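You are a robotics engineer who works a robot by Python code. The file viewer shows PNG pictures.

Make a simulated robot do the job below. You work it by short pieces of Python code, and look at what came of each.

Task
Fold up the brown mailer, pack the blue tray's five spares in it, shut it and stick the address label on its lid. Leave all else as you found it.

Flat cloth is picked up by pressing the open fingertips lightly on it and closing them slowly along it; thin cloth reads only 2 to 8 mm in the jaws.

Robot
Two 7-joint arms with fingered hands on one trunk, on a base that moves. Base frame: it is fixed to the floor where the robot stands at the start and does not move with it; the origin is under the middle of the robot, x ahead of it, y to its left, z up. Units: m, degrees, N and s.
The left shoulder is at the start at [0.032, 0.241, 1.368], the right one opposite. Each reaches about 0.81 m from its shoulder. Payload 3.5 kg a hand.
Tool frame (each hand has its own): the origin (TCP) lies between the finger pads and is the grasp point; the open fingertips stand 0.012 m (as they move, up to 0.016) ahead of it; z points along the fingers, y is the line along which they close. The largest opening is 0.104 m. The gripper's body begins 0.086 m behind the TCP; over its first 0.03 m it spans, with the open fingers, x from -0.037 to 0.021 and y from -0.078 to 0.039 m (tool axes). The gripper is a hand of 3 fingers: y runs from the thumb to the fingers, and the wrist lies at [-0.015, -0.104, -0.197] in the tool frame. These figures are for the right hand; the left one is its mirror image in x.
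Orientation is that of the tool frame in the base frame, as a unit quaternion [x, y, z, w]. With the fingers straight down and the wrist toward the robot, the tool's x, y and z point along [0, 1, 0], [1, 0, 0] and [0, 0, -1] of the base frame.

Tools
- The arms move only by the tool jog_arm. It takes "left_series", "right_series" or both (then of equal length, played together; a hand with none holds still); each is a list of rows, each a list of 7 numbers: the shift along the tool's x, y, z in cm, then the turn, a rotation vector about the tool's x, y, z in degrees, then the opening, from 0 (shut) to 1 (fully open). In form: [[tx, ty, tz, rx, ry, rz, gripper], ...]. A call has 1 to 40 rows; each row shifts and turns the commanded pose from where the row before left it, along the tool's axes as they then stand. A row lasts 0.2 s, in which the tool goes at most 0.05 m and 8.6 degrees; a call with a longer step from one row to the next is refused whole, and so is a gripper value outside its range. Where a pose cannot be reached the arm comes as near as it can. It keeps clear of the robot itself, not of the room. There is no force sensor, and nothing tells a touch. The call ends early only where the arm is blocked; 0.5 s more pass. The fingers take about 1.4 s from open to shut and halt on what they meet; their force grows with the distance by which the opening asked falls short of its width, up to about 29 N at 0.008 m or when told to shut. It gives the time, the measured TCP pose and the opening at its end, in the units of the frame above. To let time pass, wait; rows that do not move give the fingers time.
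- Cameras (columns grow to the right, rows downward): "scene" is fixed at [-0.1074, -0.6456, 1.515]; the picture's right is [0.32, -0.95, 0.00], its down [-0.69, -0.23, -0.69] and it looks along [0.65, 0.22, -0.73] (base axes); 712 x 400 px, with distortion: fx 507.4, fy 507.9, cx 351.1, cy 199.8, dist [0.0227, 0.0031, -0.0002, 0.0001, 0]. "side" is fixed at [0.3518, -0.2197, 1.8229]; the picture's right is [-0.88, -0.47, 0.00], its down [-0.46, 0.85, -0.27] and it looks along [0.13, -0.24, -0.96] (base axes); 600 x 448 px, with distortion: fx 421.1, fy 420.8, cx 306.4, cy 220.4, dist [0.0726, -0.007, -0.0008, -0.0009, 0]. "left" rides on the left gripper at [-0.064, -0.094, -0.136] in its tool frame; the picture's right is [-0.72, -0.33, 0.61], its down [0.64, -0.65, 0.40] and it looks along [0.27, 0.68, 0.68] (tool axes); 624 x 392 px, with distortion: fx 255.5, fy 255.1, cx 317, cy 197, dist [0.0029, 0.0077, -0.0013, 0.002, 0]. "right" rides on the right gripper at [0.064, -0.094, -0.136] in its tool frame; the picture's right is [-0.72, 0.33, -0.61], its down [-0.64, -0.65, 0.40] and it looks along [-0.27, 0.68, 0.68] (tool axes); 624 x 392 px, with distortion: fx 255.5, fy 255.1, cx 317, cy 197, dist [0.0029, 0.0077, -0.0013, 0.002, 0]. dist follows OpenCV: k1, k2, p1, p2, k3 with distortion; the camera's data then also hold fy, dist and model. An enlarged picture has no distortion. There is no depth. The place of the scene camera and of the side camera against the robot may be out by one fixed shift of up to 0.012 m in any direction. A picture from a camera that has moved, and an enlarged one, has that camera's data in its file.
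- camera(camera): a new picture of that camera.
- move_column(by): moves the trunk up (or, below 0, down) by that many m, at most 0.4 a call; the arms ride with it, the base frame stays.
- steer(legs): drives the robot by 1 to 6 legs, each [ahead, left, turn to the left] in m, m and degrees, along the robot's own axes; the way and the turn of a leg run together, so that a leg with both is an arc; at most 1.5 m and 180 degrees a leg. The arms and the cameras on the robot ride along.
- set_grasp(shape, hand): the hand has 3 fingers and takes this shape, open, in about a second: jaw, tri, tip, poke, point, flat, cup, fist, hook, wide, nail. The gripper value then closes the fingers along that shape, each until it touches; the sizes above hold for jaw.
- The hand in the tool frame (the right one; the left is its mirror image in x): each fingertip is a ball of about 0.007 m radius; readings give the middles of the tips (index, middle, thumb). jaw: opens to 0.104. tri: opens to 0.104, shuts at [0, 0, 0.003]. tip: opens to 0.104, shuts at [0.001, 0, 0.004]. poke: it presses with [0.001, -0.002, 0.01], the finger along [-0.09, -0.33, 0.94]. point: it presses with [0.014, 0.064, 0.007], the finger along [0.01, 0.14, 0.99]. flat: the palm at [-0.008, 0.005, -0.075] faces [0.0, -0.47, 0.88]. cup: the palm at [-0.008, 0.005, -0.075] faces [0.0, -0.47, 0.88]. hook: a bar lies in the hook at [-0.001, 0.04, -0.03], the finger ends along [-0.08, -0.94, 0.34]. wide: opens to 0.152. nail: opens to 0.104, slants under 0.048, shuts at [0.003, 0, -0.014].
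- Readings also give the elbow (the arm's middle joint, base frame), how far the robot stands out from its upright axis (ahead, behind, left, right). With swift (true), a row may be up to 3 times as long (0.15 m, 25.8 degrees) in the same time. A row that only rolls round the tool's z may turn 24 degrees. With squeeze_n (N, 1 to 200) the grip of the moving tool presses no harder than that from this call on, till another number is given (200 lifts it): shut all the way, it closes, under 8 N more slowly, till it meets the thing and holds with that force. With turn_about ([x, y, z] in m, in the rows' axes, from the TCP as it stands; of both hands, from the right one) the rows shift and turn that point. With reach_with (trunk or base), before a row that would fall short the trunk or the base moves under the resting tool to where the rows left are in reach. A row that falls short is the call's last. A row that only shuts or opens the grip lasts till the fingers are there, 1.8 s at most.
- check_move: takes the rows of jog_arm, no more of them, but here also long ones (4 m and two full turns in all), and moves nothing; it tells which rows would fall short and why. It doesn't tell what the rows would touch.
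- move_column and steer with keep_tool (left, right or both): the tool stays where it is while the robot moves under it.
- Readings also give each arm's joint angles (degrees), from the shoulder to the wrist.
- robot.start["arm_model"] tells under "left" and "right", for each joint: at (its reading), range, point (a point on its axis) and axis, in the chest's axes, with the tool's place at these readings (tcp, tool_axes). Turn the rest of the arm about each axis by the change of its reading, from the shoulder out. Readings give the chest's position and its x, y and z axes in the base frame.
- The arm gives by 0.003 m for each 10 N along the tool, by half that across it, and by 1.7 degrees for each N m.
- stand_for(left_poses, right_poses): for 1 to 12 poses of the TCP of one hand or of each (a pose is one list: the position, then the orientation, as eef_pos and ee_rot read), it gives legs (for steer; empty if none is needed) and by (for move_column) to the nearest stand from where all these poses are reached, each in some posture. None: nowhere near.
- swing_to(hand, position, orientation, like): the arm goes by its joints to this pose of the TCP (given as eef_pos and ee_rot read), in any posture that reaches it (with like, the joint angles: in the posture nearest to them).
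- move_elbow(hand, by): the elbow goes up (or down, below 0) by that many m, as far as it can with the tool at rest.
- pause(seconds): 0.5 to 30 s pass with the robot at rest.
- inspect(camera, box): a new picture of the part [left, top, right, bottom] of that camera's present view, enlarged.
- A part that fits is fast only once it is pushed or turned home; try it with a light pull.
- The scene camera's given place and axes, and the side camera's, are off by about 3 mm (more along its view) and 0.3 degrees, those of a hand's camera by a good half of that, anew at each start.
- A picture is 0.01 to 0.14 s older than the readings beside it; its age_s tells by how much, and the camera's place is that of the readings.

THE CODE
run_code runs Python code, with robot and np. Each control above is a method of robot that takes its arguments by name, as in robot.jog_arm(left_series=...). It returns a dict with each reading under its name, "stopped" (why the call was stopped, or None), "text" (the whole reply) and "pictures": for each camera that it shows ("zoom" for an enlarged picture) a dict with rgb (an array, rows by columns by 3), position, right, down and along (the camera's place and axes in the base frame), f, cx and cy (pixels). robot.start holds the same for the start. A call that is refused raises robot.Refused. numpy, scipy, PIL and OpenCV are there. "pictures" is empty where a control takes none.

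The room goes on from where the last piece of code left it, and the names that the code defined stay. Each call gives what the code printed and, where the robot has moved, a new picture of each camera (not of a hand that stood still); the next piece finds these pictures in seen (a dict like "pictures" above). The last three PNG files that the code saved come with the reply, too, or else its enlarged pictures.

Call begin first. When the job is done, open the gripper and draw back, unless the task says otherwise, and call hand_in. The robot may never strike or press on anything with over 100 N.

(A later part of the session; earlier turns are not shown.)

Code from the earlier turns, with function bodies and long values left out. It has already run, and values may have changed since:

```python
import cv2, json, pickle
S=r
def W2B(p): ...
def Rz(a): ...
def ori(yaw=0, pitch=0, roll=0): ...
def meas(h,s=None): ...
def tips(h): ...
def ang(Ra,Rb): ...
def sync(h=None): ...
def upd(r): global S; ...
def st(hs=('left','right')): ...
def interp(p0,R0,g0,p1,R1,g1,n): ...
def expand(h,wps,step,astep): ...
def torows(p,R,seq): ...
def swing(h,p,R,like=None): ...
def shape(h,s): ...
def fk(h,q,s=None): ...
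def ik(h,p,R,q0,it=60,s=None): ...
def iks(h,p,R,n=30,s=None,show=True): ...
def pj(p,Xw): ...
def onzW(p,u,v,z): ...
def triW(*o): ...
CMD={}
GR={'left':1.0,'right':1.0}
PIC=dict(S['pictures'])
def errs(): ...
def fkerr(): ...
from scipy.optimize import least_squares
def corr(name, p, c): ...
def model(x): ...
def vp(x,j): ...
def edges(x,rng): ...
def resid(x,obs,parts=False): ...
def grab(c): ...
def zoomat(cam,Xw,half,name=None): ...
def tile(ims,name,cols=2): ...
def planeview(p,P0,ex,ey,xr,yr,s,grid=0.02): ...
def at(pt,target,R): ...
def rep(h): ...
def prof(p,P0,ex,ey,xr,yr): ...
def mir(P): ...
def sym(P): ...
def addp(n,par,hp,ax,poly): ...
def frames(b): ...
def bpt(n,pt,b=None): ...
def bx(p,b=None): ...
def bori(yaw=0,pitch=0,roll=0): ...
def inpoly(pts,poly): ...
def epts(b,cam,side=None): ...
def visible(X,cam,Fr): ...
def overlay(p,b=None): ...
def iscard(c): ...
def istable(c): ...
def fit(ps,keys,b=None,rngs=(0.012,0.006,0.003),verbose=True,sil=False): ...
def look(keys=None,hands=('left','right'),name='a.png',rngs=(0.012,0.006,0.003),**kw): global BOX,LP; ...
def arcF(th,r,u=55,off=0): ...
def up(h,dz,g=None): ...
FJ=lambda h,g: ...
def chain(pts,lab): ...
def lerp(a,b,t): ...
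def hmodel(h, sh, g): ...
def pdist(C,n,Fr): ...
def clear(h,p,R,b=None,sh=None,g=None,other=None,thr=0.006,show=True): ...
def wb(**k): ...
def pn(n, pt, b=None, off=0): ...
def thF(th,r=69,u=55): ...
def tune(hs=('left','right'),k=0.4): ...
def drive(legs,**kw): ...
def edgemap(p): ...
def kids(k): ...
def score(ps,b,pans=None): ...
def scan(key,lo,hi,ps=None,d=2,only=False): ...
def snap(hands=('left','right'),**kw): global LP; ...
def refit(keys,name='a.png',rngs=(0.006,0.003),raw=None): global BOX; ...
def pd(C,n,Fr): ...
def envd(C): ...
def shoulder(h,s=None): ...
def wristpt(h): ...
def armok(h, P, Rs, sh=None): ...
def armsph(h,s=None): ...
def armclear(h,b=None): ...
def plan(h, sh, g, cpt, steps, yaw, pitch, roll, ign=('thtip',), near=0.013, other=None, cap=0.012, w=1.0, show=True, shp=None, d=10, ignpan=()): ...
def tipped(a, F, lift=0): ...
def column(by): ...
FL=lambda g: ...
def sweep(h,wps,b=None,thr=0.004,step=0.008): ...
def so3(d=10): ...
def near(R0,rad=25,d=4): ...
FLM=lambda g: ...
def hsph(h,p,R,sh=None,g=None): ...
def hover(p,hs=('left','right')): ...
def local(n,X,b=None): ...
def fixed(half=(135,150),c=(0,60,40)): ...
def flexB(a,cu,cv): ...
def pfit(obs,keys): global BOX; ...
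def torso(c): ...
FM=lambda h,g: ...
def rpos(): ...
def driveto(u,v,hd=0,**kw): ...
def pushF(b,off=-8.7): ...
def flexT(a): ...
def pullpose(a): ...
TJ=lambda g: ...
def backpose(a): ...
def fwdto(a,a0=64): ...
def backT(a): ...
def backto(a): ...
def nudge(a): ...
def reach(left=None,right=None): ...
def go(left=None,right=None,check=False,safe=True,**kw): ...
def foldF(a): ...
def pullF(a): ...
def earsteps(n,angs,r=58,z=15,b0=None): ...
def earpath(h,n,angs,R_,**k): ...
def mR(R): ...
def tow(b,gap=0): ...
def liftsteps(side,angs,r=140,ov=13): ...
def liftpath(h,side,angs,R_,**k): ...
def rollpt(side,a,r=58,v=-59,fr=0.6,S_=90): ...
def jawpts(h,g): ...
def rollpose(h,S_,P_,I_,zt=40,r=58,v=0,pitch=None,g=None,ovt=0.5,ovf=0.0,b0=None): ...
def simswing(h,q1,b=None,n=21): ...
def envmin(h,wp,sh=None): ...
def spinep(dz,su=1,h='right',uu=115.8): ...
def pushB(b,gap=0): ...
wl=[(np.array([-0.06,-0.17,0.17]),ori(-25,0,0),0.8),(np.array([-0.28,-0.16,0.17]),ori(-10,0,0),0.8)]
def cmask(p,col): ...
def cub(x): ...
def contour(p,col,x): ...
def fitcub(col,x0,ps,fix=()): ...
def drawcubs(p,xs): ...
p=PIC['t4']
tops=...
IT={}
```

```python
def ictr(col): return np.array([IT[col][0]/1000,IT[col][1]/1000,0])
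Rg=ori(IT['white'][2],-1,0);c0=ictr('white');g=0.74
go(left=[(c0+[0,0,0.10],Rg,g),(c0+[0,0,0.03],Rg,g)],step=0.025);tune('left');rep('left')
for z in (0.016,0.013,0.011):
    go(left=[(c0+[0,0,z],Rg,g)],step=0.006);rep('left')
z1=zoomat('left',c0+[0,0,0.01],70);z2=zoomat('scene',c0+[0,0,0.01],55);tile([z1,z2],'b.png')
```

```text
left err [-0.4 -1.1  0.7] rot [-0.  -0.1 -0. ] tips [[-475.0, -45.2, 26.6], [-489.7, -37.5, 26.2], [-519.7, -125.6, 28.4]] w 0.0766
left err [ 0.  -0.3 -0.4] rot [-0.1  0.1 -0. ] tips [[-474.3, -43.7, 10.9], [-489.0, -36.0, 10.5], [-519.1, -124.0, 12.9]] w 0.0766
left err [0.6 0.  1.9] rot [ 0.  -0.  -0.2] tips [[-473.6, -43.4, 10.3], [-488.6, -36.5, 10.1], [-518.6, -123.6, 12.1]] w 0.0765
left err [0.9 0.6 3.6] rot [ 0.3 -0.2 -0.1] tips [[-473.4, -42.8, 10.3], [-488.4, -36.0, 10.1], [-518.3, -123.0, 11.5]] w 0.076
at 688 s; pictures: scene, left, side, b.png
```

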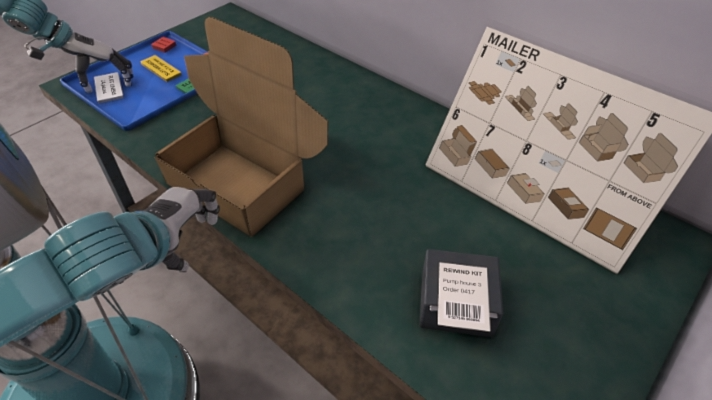

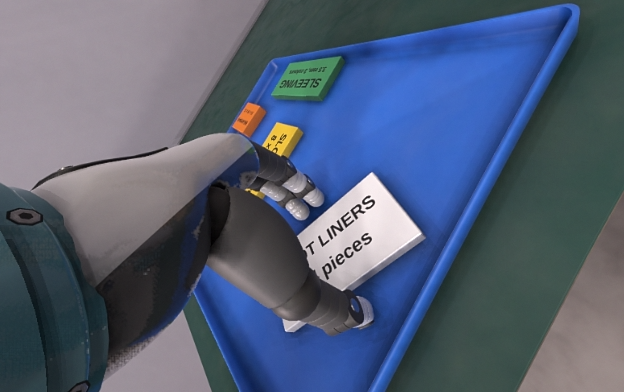

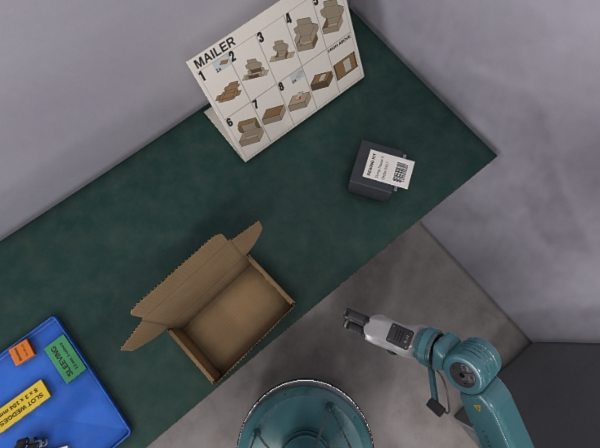

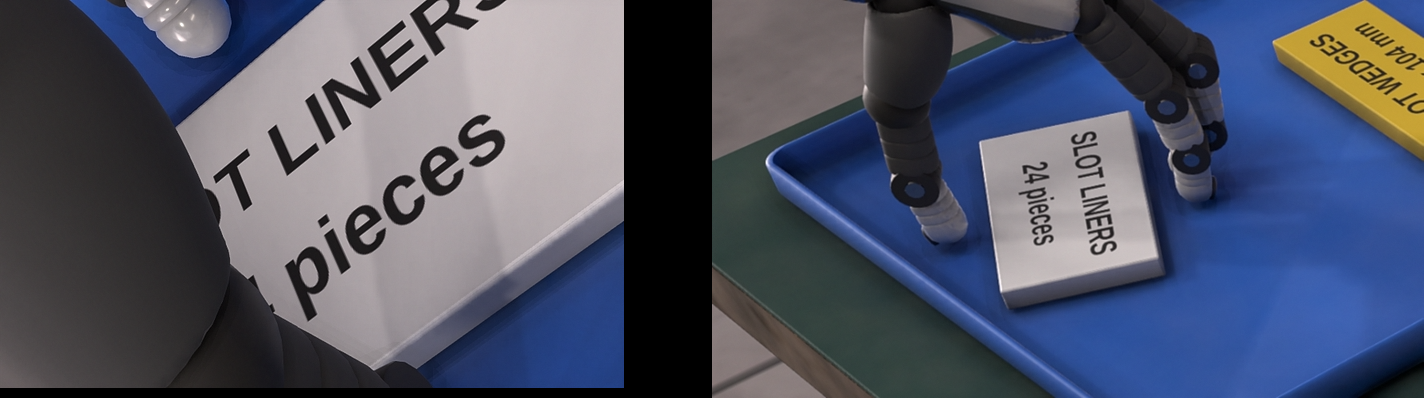

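```python
Rg=ori(IT['white'][2],-2,0)
go(left=[(c0+[0,0,0.0135],Rg,g,2)]);rep('left')
go(left=[(None,None,0.0,1)],squeeze_n=8);rep('left')
go(left=[(c0+[0,0,0.045],Rg,0.0)],step=0.006);rep('left')
z1=zoomat('left',c0+[0,0,0.04],70);z2=zoomat('scene',c0+[0,0,0.035],55);tile([z1,z2],'b.png')
```

```text
left err [0.9 1.5 3.7] rot [ 0.4 -0.4 -0.3] tips [[-473.3, -42.0, 12.3], [-488.3, -35.2, 12.0], [-518.4, -122.1, 14.7]] w 0.0762
left err [-0.4  0.   0.8] rot [ 0.3 -0.1 -0.1] tips [[-479.2, -53.6, 9.6], [-494.7, -46.2, 9.5], [-514.7, -112.8, 11.8]] w 0.0537
left err [ 0.9 -1.1  0.8] rot [ 0.2 -0.2 -0.1] tips [[-480.6, -59.1, 40.9], [-495.0, -50.6, 41.7], [-511.6, -110.1, 44.3]] w 0.0451
at 692 s; pictures: scene, left, side, b.png
```

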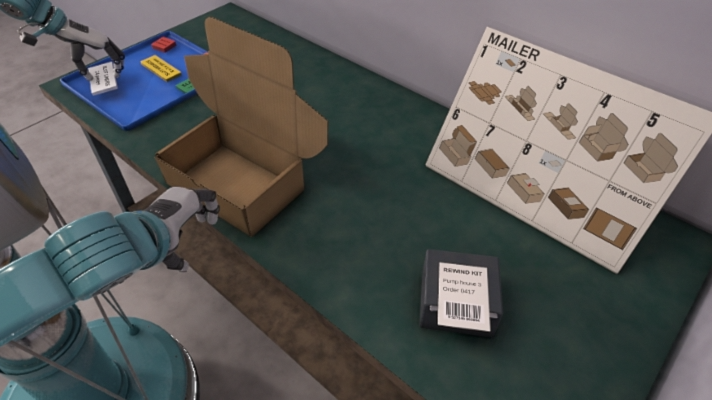

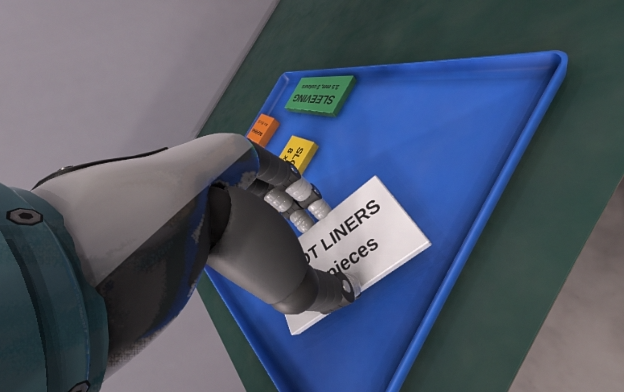

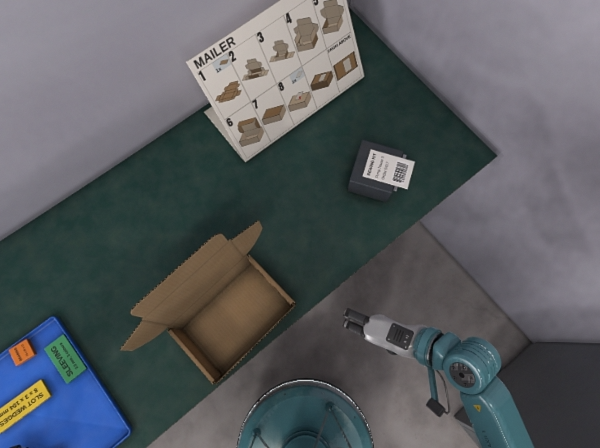

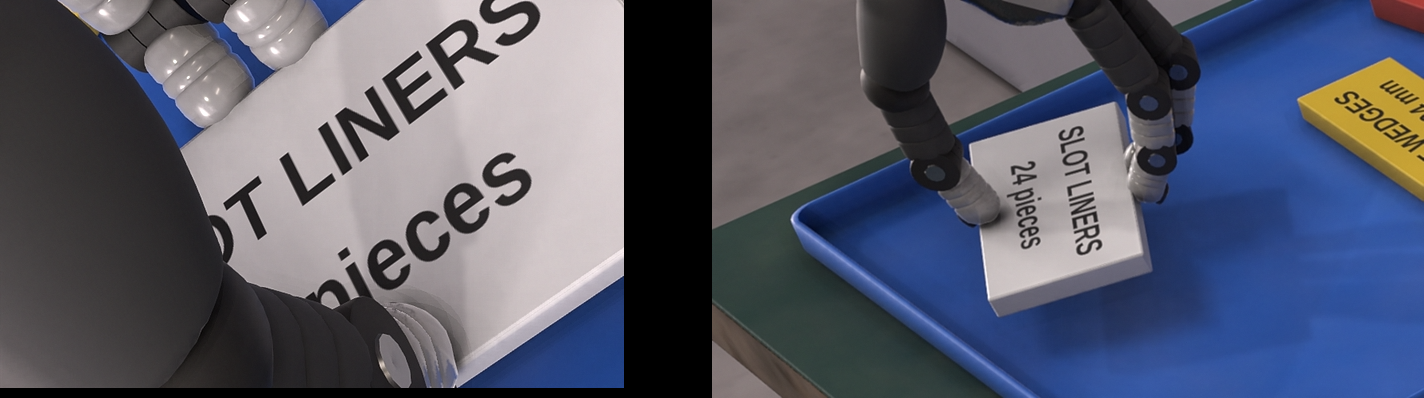

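```python
go(left=[(c0+[0,0,0.019],Rg,0.0)],step=0.006);rep('left')
go(left=[(None,None,0.5,2),(None,None,0.78,3)]);rep('left')
ps=[zoomat('scene',c0+[0,0,0.01],70),grab('left')]
IT['white']=fitcub('white',IT['white'][:5].tolist()+[3,11.5],ps[:1],fix=(3,4,5,6))
tile([drawcubs(p,[IT['white']]) for p in ps],'b.png')
```

```text
left err [ 0.9 -0.2  0.1] rot [ 0.2 -0.2 -0.1] tips [[-480.5, -58.2, 14.2], [-495.0, -49.7, 15.0], [-511.6, -109.2, 17.6]] w 0.0453
left err [ 1.  -0.3 -0.1] rot [ 0.2 -0.2 -0.1] tips [[-470.8, -42.8, 13.6], [-487.7, -35.3, 13.6], [-519.2, -125.6, 17.6]] w 0.0797
white [-499.2  -86.2  -26.   111.5   58.     3.    11.5] views 1 med 0.47
at 695 s; pictures: scene, left, side, b.png
```

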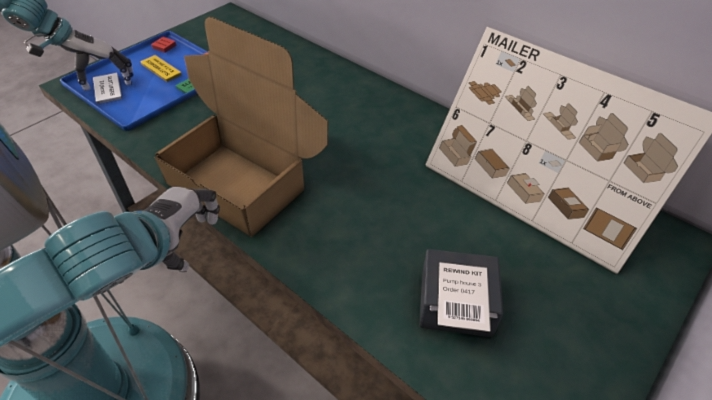

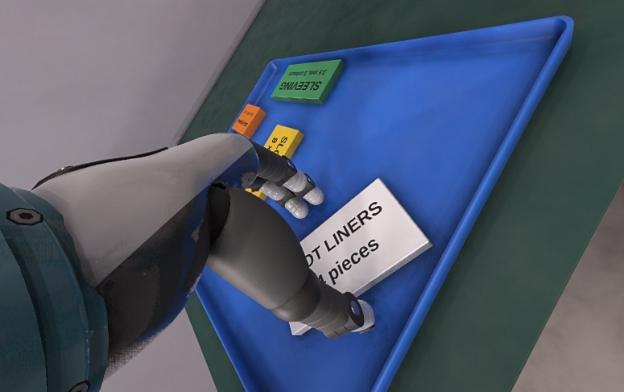

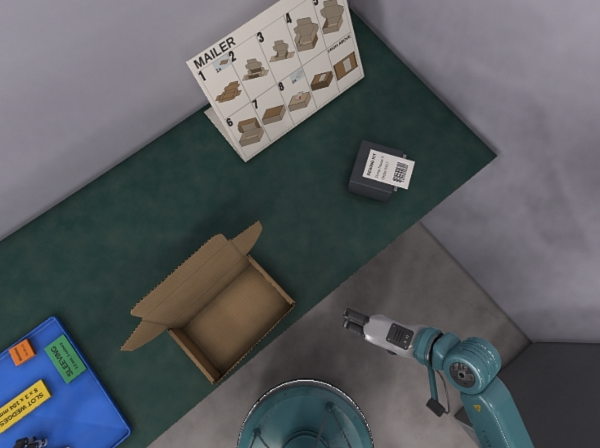

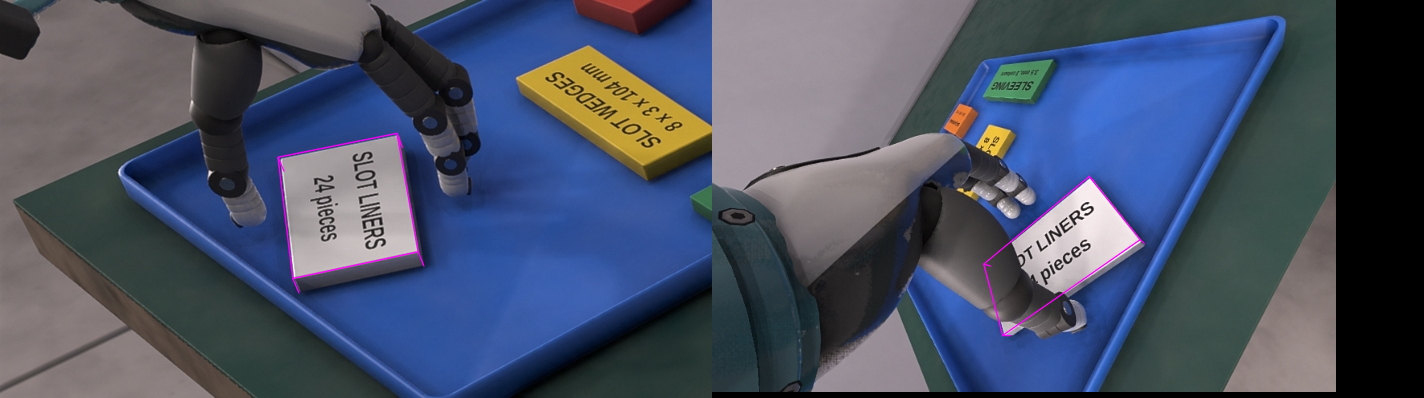

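```python
c0=ictr('white')+[-0.001,-0.001,0];Rg=ori(IT['white'][2],1.5,0);g=0.70
go(left=[(c0+[0,0,0.018],Rg,g,2),(c0+[0,0,0.012],Rg,g,2)]);rep('left')
go(left=[(None,None,0.0,1)],squeeze_n=8);rep('left')
go(left=[(c0+[0,0,0.045],Rg,0.0)],step=0.006);rep('left')
z1=zoomat('left',c0+[0,0,0.04],70);z2=zoomat('scene',c0+[0,0,0.035],55);tile([z1,z2],'b.png')
```

```text
left err [2.7 1.6 3.4] rot [-0.1  0.1  0.4] tips [[-473.0, -49.3, 12.3], [-488.4, -41.6, 12.9], [-517.2, -124.6, 11.4]] w 0.0726
left err [ 3.5 -1.1  2. ] rot [-0.1  0.2  0.4] tips [[-477.7, -63.4, 11.1], [-493.9, -55.4, 10.7], [-514.6, -124.8, 10.5]] w 0.0543
left err [-0.4  0.3  0.8] rot [ 0.2 -0.1  0.2] tips [[-481.5, -62.1, 43.1], [-497.6, -54.7, 42.3], [-516.4, -120.8, 41.4]] w 0.0522
at 699 s; pictures: scene, left, side, b.png
```

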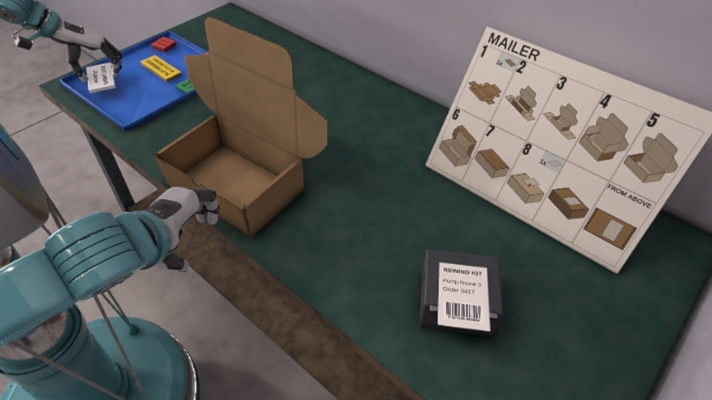

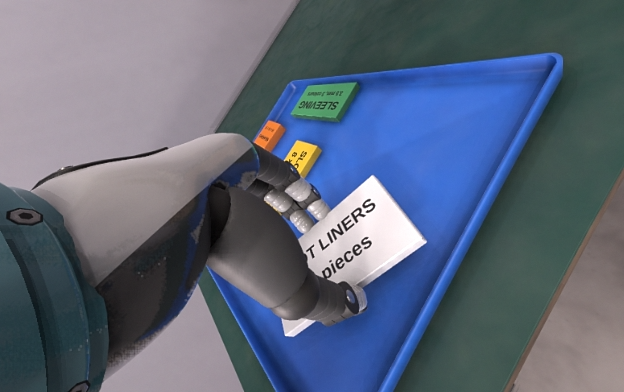

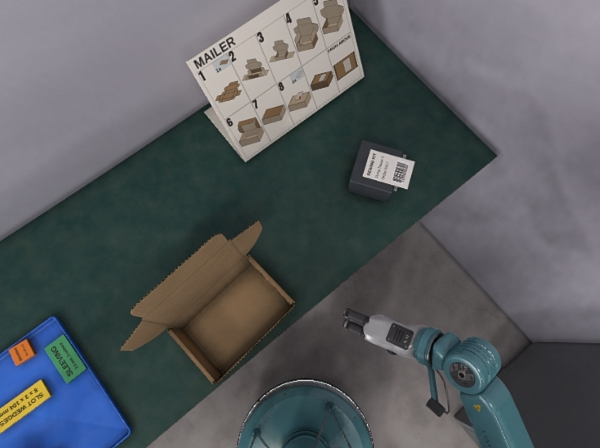

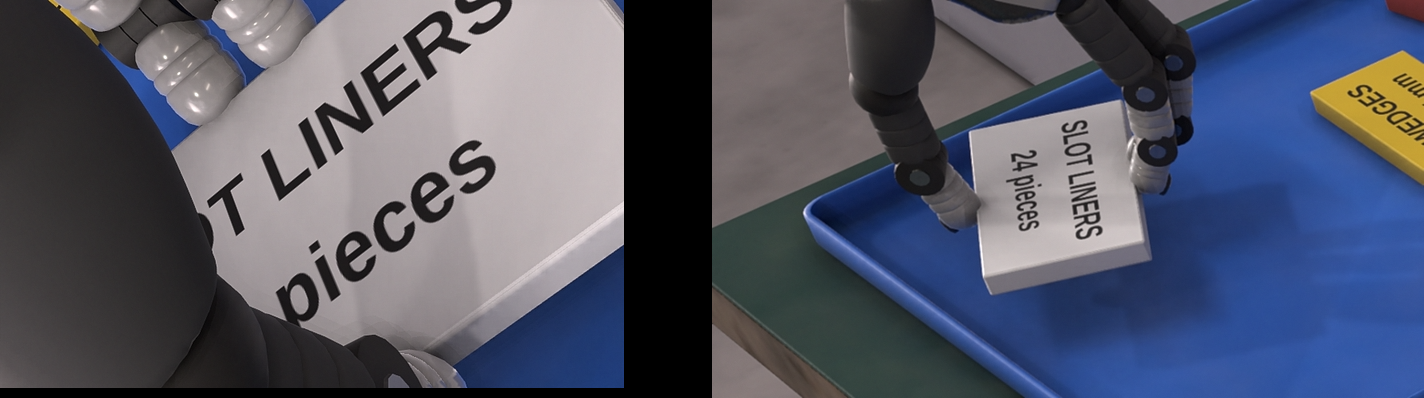

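```python
Rb=bori(0,1.5,0);tg=bx([-30,5,0])
wl=[(c0+[0,0,0.10],Rg,0.0),(np.array([-0.30,-0.135,0.135]),ori(-8,1.5,0),0.0),(bx([-30,-5,135]),Rb,0.0)]
c,r,l=hmodel('left','jaw',0.55)
GR['left']=0.0
for w in wl+[(tg+[0,0,0.014],Rb,0)]: print(clear('left',w[0],w[1],g=0.68,thr=0.015,show=False))
go(left=wl,step=0.018);rep('left')
go(left=[(tg+[0,0,0.03],Rb,0.0),(tg+[0,0,0.0135],Rb,0.0)],step=0.01);rep('left')
go(left=[(None,None,0.62,4)]);rep('left')
go(left=[(bx([-30,-3,125]),Rb,0.62)],step=0.02)
```

```text
[]
[]
[]
[('floor', 'thtip', 2.3), ('floor', 'ixtip', 3.1), ('floor', 'mdtip', 2.5), ('B', 'md1', 12.0), ('table', 'thtip', 5.3)]
left err [-0.6  1.2  1. ] rot [-0.3  0.1  0.1] tips [[-24.2, -70.7, 133.0], [-41.3, -71.7, 132.2], [-23.4, -139.0, 131.9]] w 0.0516
left err [ 0.3  2.3 -0.3] rot [-0.2  0.  -0.1] tips [[-24.2, -59.6, 10.3], [-41.3, -60.7, 9.4], [-23.6, -128.0, 9.0]] w 0.0516
left err [-0.   2.3  0.2] rot [-0.2  0.   0.1] tips [[-25.7, -50.7, 10.8], [-43.2, -53.3, 11.2], [-24.1, -131.4, 9.9]] w 0.0639
at 713 s; pictures: scene, left, side
```

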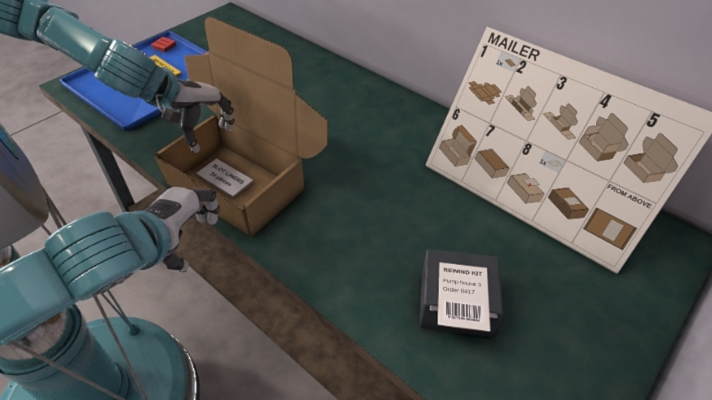

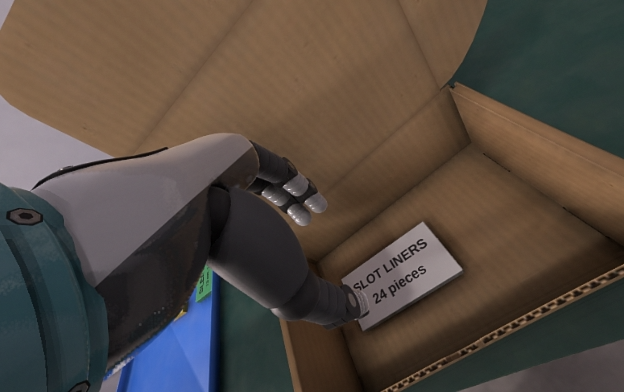

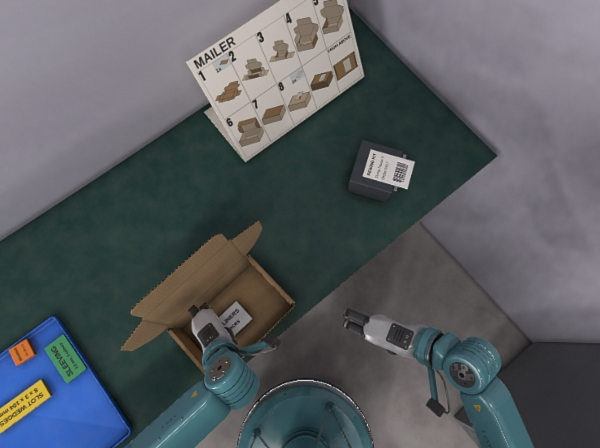

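```python
def fresh(col,cams=('scene','side','left')):
    ps=[]
    for cam in cams:
        try: ps.append(zoomat(cam,ictr(col)+[0,0,0.01],90))
        except Exception as e: print(cam,e)
    x=IT[col].copy();IT[col]=fitcub(col,x,ps,fix=(3,4,5,6));return ps
def pick(col,yaw,g,z=0.0125,sq=8):
    c0=ictr(col);Rg=ori(yaw,1.5,0)
    go(left=[(c0+[0,0,0.035],Rg,g)],step=0.025);tune('left')
    go(left=[(c0+[0,0,0.018],Rg,g,2),(c0+[0,0,z],Rg,g,2)]);rep('left')
    go(left=[(None,None,0.0,1)],squeeze_n=sq);rep('left')
    go(left=[(c0+[0,0,0.045],Rg,0.0)],step=0.006);rep('left')
    return c0,Rg
go(left=[(np.array([-0.30,-0.135,0.135]),ori(-3,1.5,0),0.58),(np.array([-0.50,-0.02,0.10]),ori(-1.4,1.5,0),0.58)],step=0.03)
IT['yellow'][5]=3
ps=fresh('yellow',('scene','side'))
go(left=[(ictr('yellow')+[0,0,0.07],None,0.58)])
c0,Rg=pick('yellow',IT['yellow'][2],0.58)
tile([drawcubs(p,[IT['yellow']]) for p in ps]+[zoomat('left',c0+[0,0,0.04],70),zoomat('scene',c0+[0,0,0.035],55)],'b.png')
```

```text
yellow [-478.3   54.8   -1.6  117.6   44.4    3.    11.4] views 2 med 0.42
left err [0.4 0.8 3. ] rot [ 0.  -0.2 -0. ] tips [[-470.4, 92.3, 12.5], [-487.9, 92.6, 12.3], [-478.8, 17.5, 11.8]] w 0.0603
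left err [ 1.1 -0.8  1.1] rot [-0.2 -0.  -0.1] tips [[-471.2, 77.6, 10.3], [-487.3, 79.4, 10.1], [-477.5, 23.0, 9.9]] w 0.0392
left err [ 0.4 -0.1 -0.4] rot [0.2 0.  0.1] tips [[-471.9, 78.3, 41.4], [-489.0, 78.8, 41.0], [-478.0, 23.8, 40.7]] w 0.0387
at 723 s; pictures: scene, left, side, b.png
```

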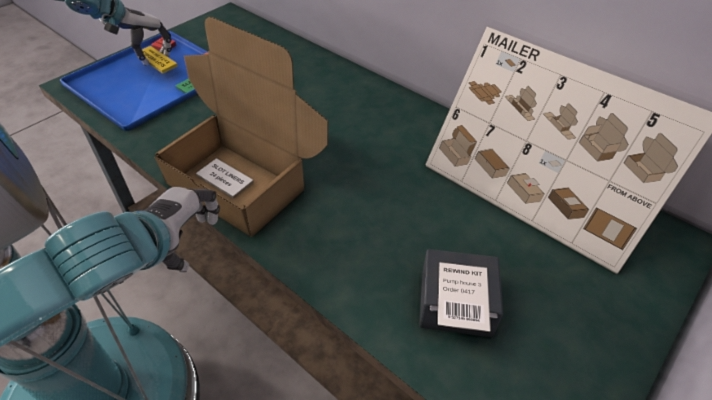

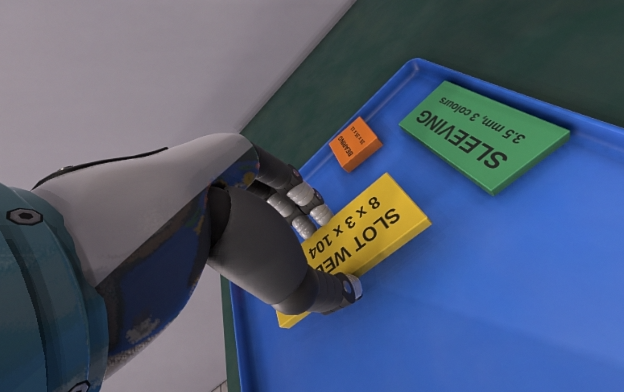

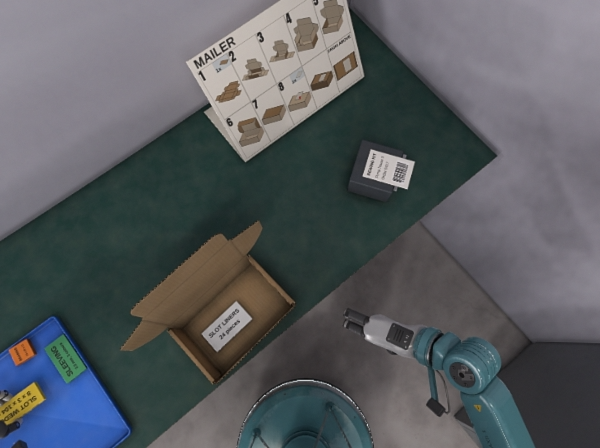

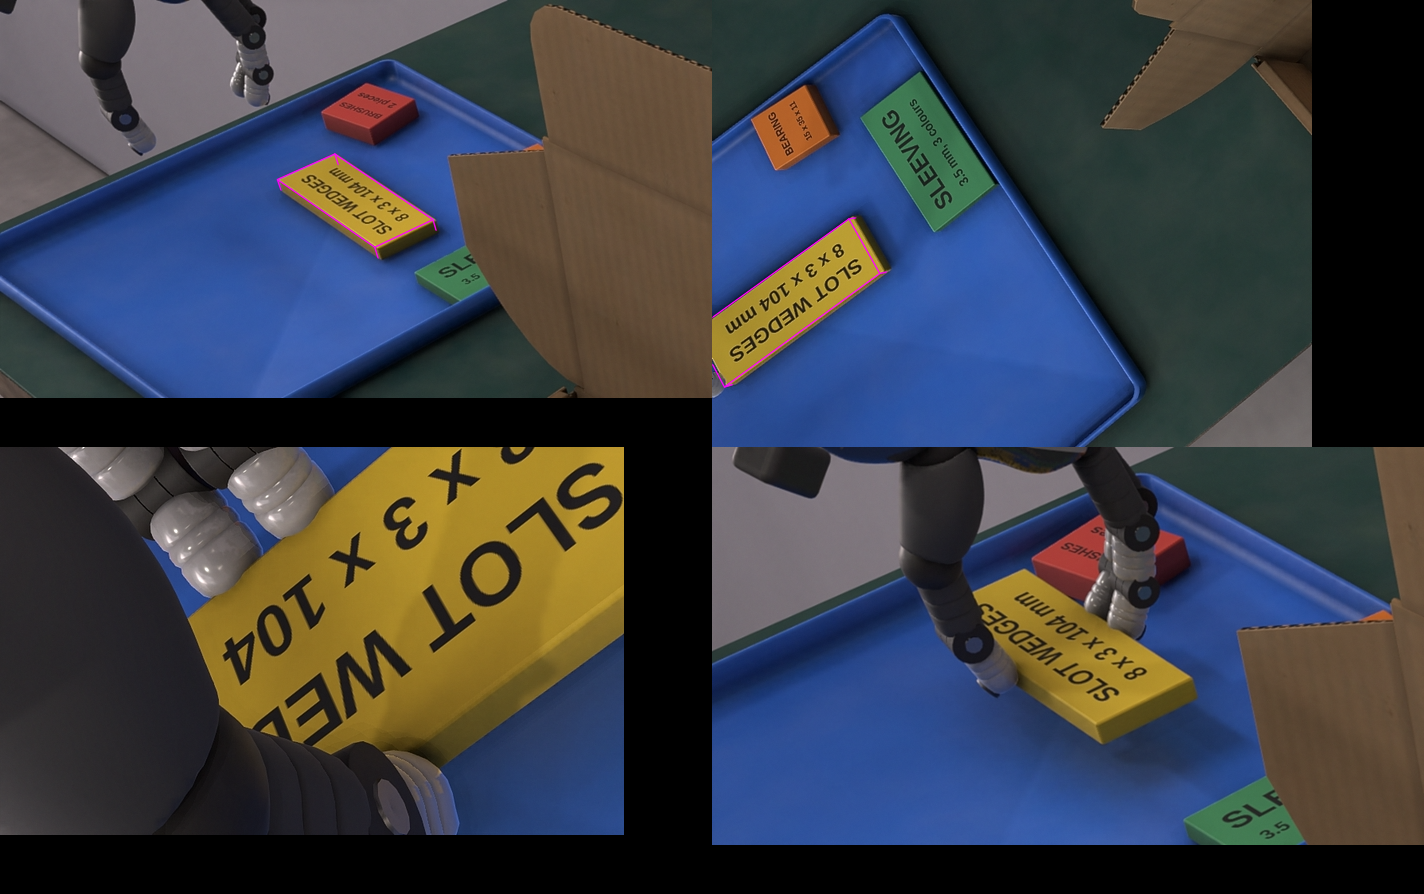

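```python
def carry_place(c0,Rg,tgmm,z,Rb,gopen):
    wl=[(c0+[0,0,0.10],Rg,0.0),(np.array([-0.34,-0.12,0.135]),Rg,0.0),(bx([tgmm[0],tgmm[1]-10,135]),Rb,0.0)]
    go(left=wl,step=0.018);rep('left');assert S['left_gripper_width']>0.02 if 'left_gripper_width' in S else True
    go(left=[(bx([*tgmm,z+18]),Rb,0.0),(bx([*tgmm,z]),Rb,0.0)],step=0.01);rep('left')
    go(left=[(None,None,gopen,4)])
    go(left=[(bx([tgmm[0],tgmm[1]-8,125]),Rb,gopen)],step=0.02)
print([k for k in S if 'left' in k])
carry_place(c0,Rg,(-30,7),22.5,bori(0,1.5,0),0.52)
```

```text
['left_eef_pos', 'left_ee_rot', 'left_width', 'left_shape', 'left_fingertips', 'left_joint angles', 'left_elbow', "left joints allow a turn about the tool's z of", 'trunk travel left (down, up)']
left err [0.4 1.3 0.2] rot [-0.1 -0.   0.2] tips [[-23.9, -75.6, 131.9], [-40.2, -75.5, 131.7], [-23.1, -130.5, 131.4]] w 0.039
left err [-1.3 -0.6 -0.6] rot [-0.1 -0.   0.2] tips [[-26.5, -67.5, 18.6], [-42.8, -67.5, 18.4], [-25.8, -122.4, 18.1]] w 0.0385
at 737 s; pictures: scene, left, side
```

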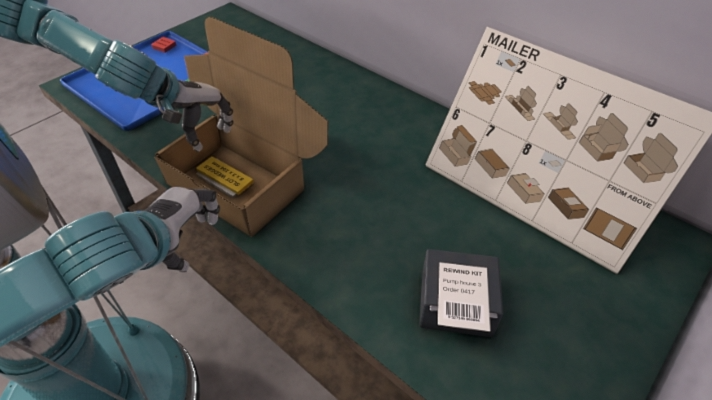

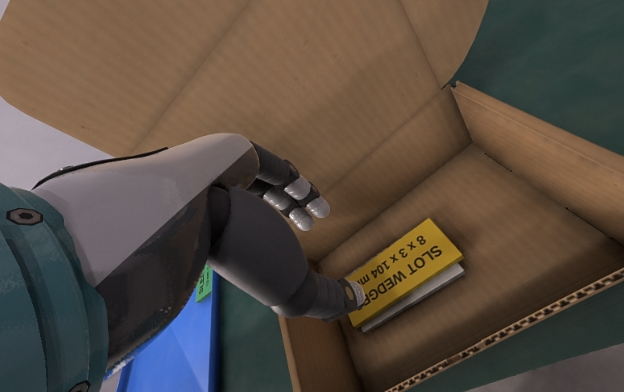

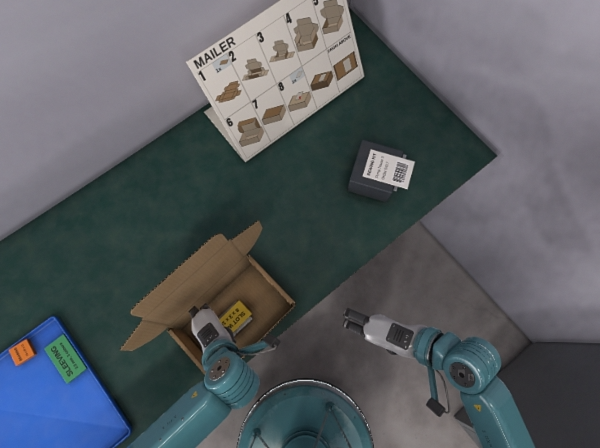

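```python
Rg=ori(IT['green'][2]+90,1.5,0)
go(left=[(np.array([-0.30,-0.135,0.135]),ori(0,1.5,0),1),(np.array([-0.42,0.0,0.09]),Rg,1)],step=0.03)
ps=[zoomat('side',ictr('green'),90),zoomat('left',ictr('green'),90)]
IT['green']=fitcub('green',IT['green'],ps,fix=(3,4,5,6))
c0=ictr('green');Rg=ori(IT['green'][2]+90,1.5,0)
go(left=[(c0+[0,0.001,0.06],Rg,1),(c0+[0,0.001,0.026],Rg,1)],step=0.02);tune('left');rep('left')
tile([drawcubs(p,[IT['green']]) for p in ps]+[zoomat('left',c0+[0,0,0.01],80),zoomat('side',c0+[0,0,0.01],70)],'b.png')
```

```text
green [-354.7   81.2  -88.9   96.9   46.8    2.9   11.6] views 2 med 0.43
left err [0.3 0.7 0.4] rot [-0.1 -0.   0.3] tips [[-349.8, 142.9, 25.5], [-366.8, 142.3, 24.0], [-352.6, 24.7, 22.4]] w 0.0971
at 743 s; pictures: scene, left, side, b.png
```

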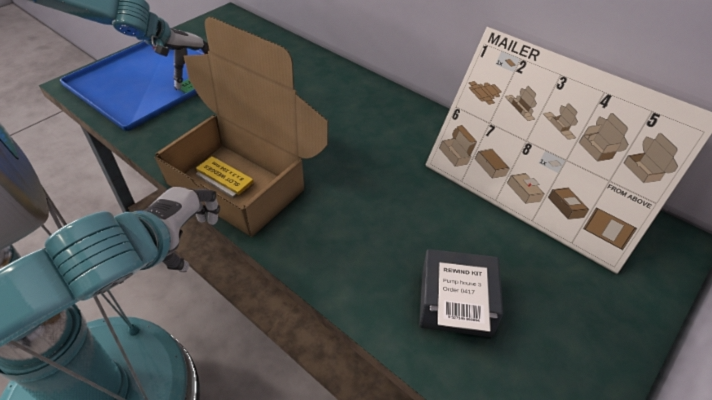

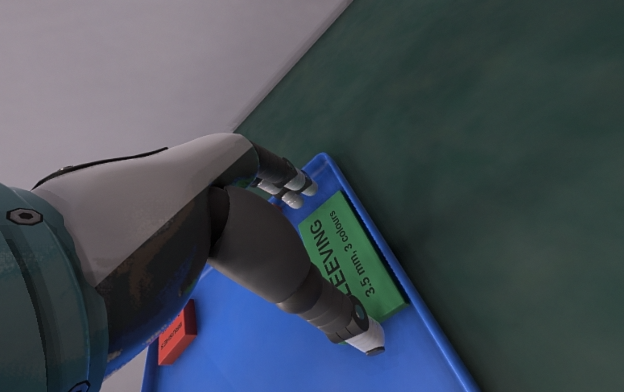

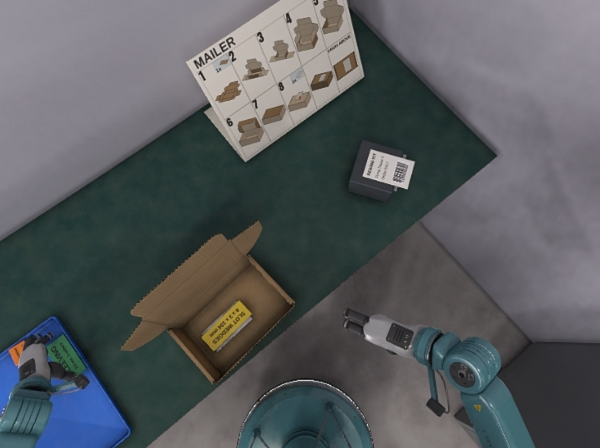

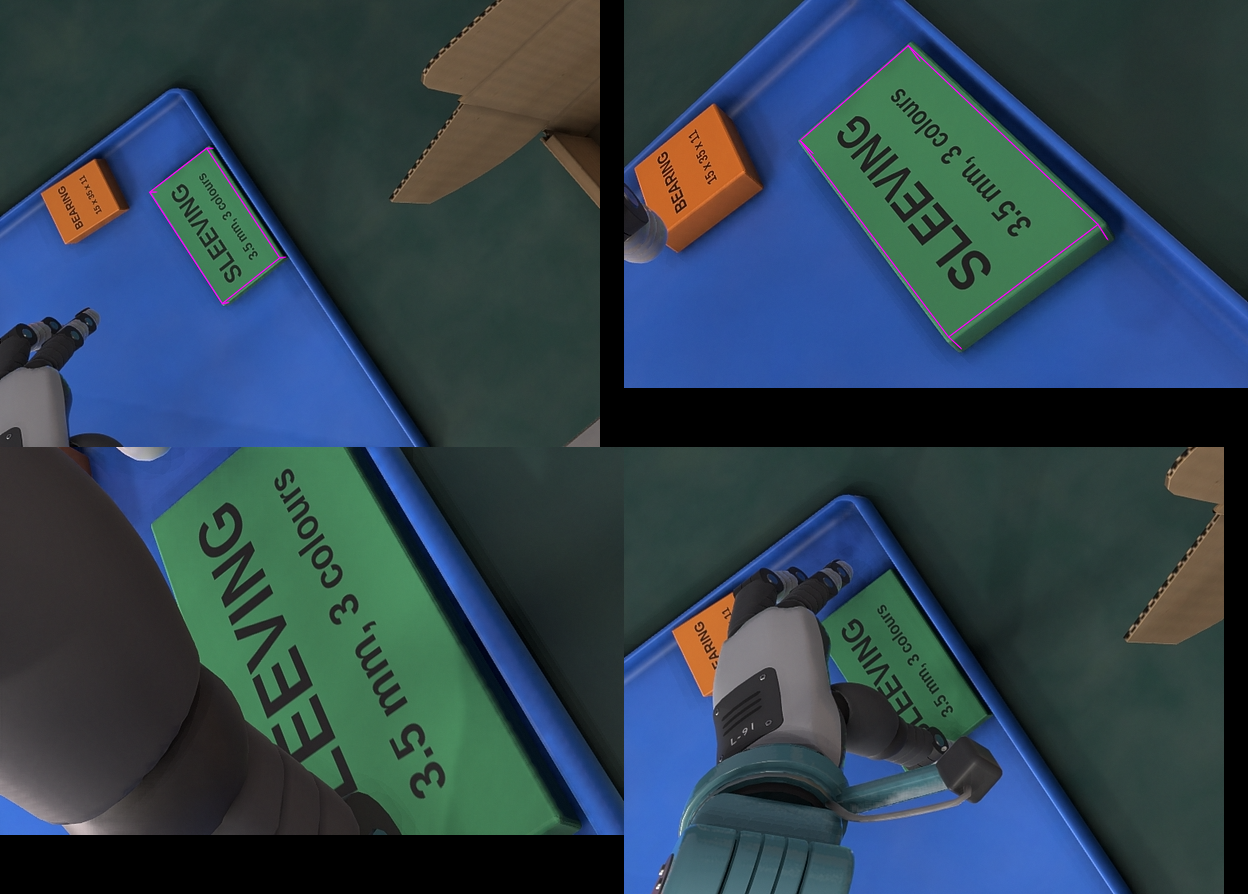

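```python
c0=ictr('green')+[0,-0.0018,0];Rg=ori(IT['green'][2]+90,0.7,0)
go(left=[(c0+[0,0,0.024],Rg,1,1),(c0+[0,0,0.017],Rg,1,2),(c0+[0,0,0.012],Rg,1,2)]);rep('left')
go(left=[(None,None,0.0,1)],squeeze_n=8);rep('left')
go(left=[(c0+[0,0,0.045],Rg,0.0)],step=0.006);rep('left')
tile([zoomat('left',c0+[0,0,0.04],110),zoomat('side',c0+[0,0,0.035],70)],'b.png')
```

```text
left err [ 1.  -0.8  0.1] rot [ 0.1 -0.  -0.1] tips [[-348.8, 138.1, 10.5], [-365.8, 137.7, 8.9], [-352.7, 20.0, 8.4]] w 0.0971
left err [ 1.1 -0.5 -0. ] rot [ 0.1 -0.  -0.1] tips [[-348.5, 134.6, 9.6], [-365.7, 134.7, 8.3], [-352.3, 22.3, 8.6]] w 0.0937
left err [-0.4 -1.6 -0.5] rot [-0.  -0.  -0.1] tips [[-349.4, 131.3, 41.6], [-366.8, 132.1, 40.7], [-354.4, 23.3, 41.6]] w 0.0912
at 749 s; pictures: scene, left, side, b.png
```

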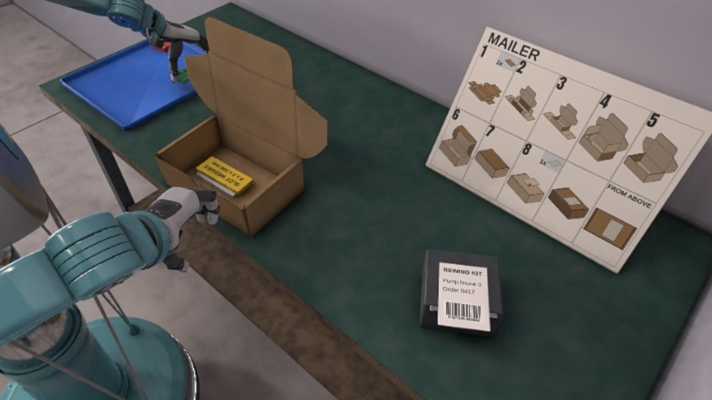

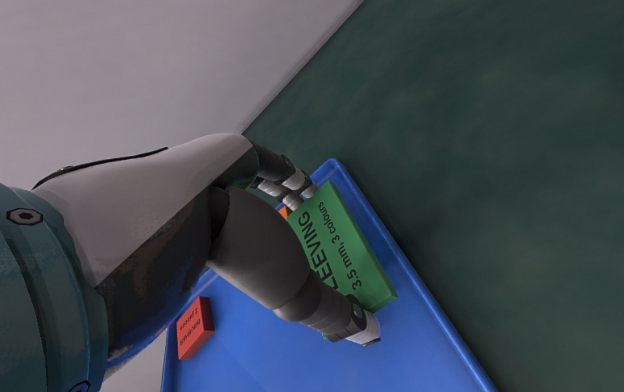

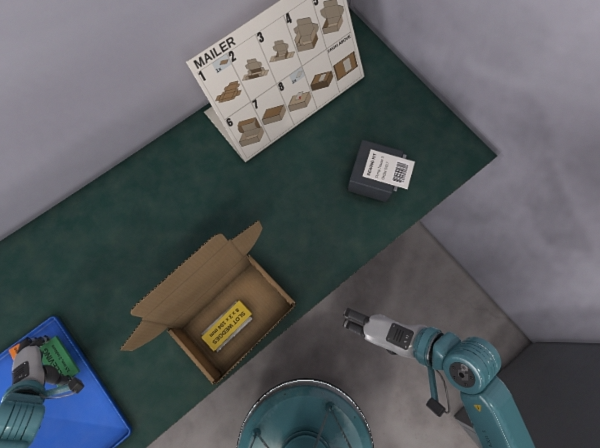

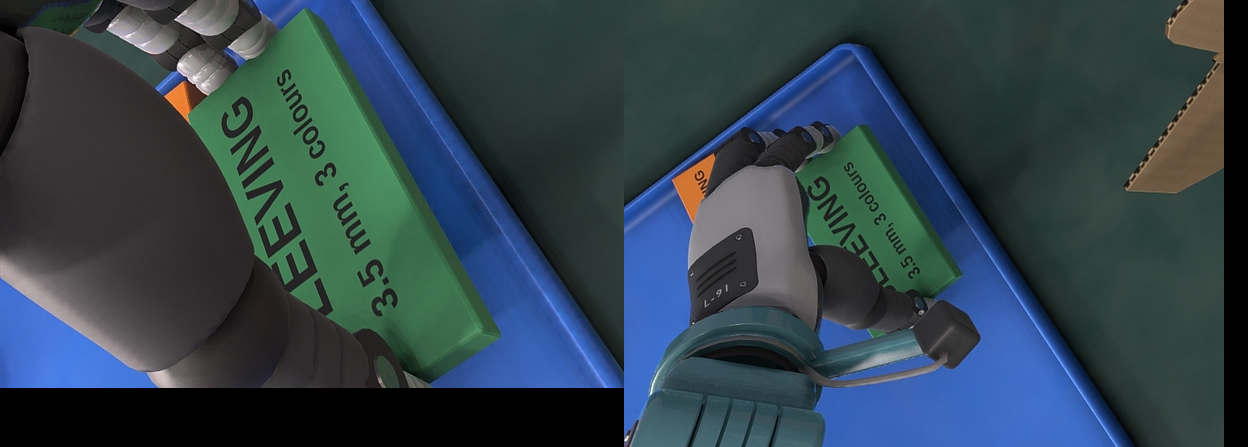

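```python
Rb=bori(-90,0.7,0)
wl=[(c0+[0,0,0.10],Rg,0.0),(np.array([-0.33,-0.10,0.135]),ori(-10,0.7,0),0.0),(np.array([-0.20,-0.16,0.135]),ori(-55,0.7,0),0.0),(bx([-26,-10,135]),Rb,0.0)]
wd=[(bx([-26,2,60]),Rb,0.0),(bx([-26,3,30]),Rb,0.0)]
sweep('left',[(p,R_,1) for p,R_,_ in wl+wd],thr=0.02)
go(left=wl+wd,check=True,step=0.045,astep=8.4)
go(left=wl,step=0.018,astep=6);rep('left')
go(left=wd,step=0.01);rep('left')
go(left=[(None,None,1,3)])
go(left=[(bx([-26,-5,125]),Rb,1)],step=0.02)
```

```text
sweep {('IL', 'th'): (18.6, [-24, -95, 30]), ('floor', 'th'): (18.3, [-24, -95, 30]), ('floor', 'ix'): (18.7, [-24, -95, 30]), ('floor', 'md'): (17.7, [-24, -95, 30])}
['every row is in reach']
left err [-0.3 -1.2 -1.9] rot [0.1 0.1 0.2] tips [[31.0, -110.0, 130.1], [30.3, -92.6, 129.2], [-77.0, -114.0, 130.3]] w 0.0907
left err [ 0.1 -0.2 -0.6] rot [ 0.1 -0.1 -0.3] tips [[30.2, -96.6, 26.6], [29.6, -79.2, 25.8], [-77.9, -99.7, 26.3]] w 0.0906
at 762 s; pictures: scene, left, side
```

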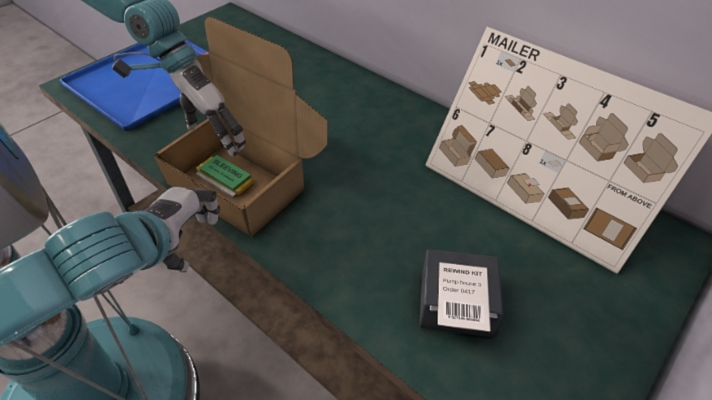

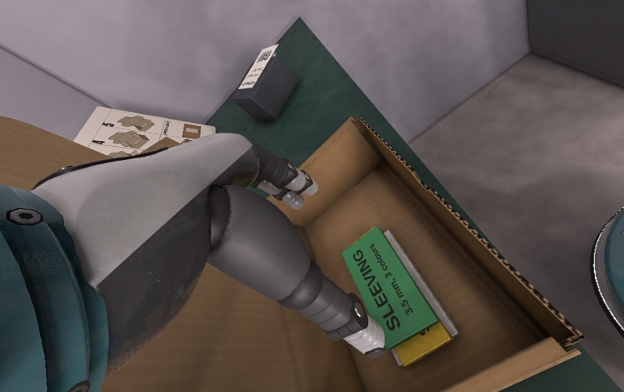

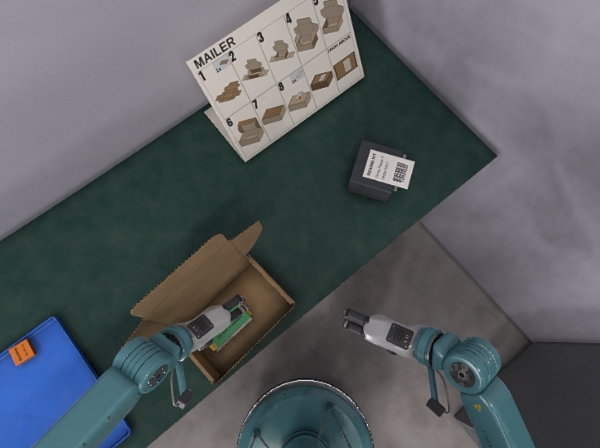

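```python
go(left=[(np.array([-0.20,-0.16,0.14]),ori(-50,0,0),0.6),(np.array([-0.36,-0.08,0.14]),ori(-10,0,0),0.6)],step=0.03)
driveto(-0.20,-0.478,-18,keep_tool='left');sync('right')
upd(robot.move_column(by=-0.04,keep_tool='both'));sync('left');sync('right')
print(shoulder('left'),np.round(CMD['right'][0],3))
go(left=[(np.array([-0.62,0.06,0.09]),ori(13,1.5,0),0.56)],step=0.03)
ps=[zoomat('scene',ictr('red'),70),zoomat('left',ictr('red'),80)]
IT['red']=fitcub('red',IT['red'],ps,fix=(5,6))
PIC['r1']=ps[1];PIC['r0']=ps[0]
tile([drawcubs(p,[IT['red']]) for p in ps],'b.png')
```

```text
base [-201. -478.] -18.52394699116232
[-0.4105 -0.3546  0.4942] [ 0.198 -0.361  0.181]
red [-565.2  126.4   12.4   45.2   45.1    3.9   16.3] views 2 med 0.09
at 774 s; pictures: scene, right, left, side, b.png
```

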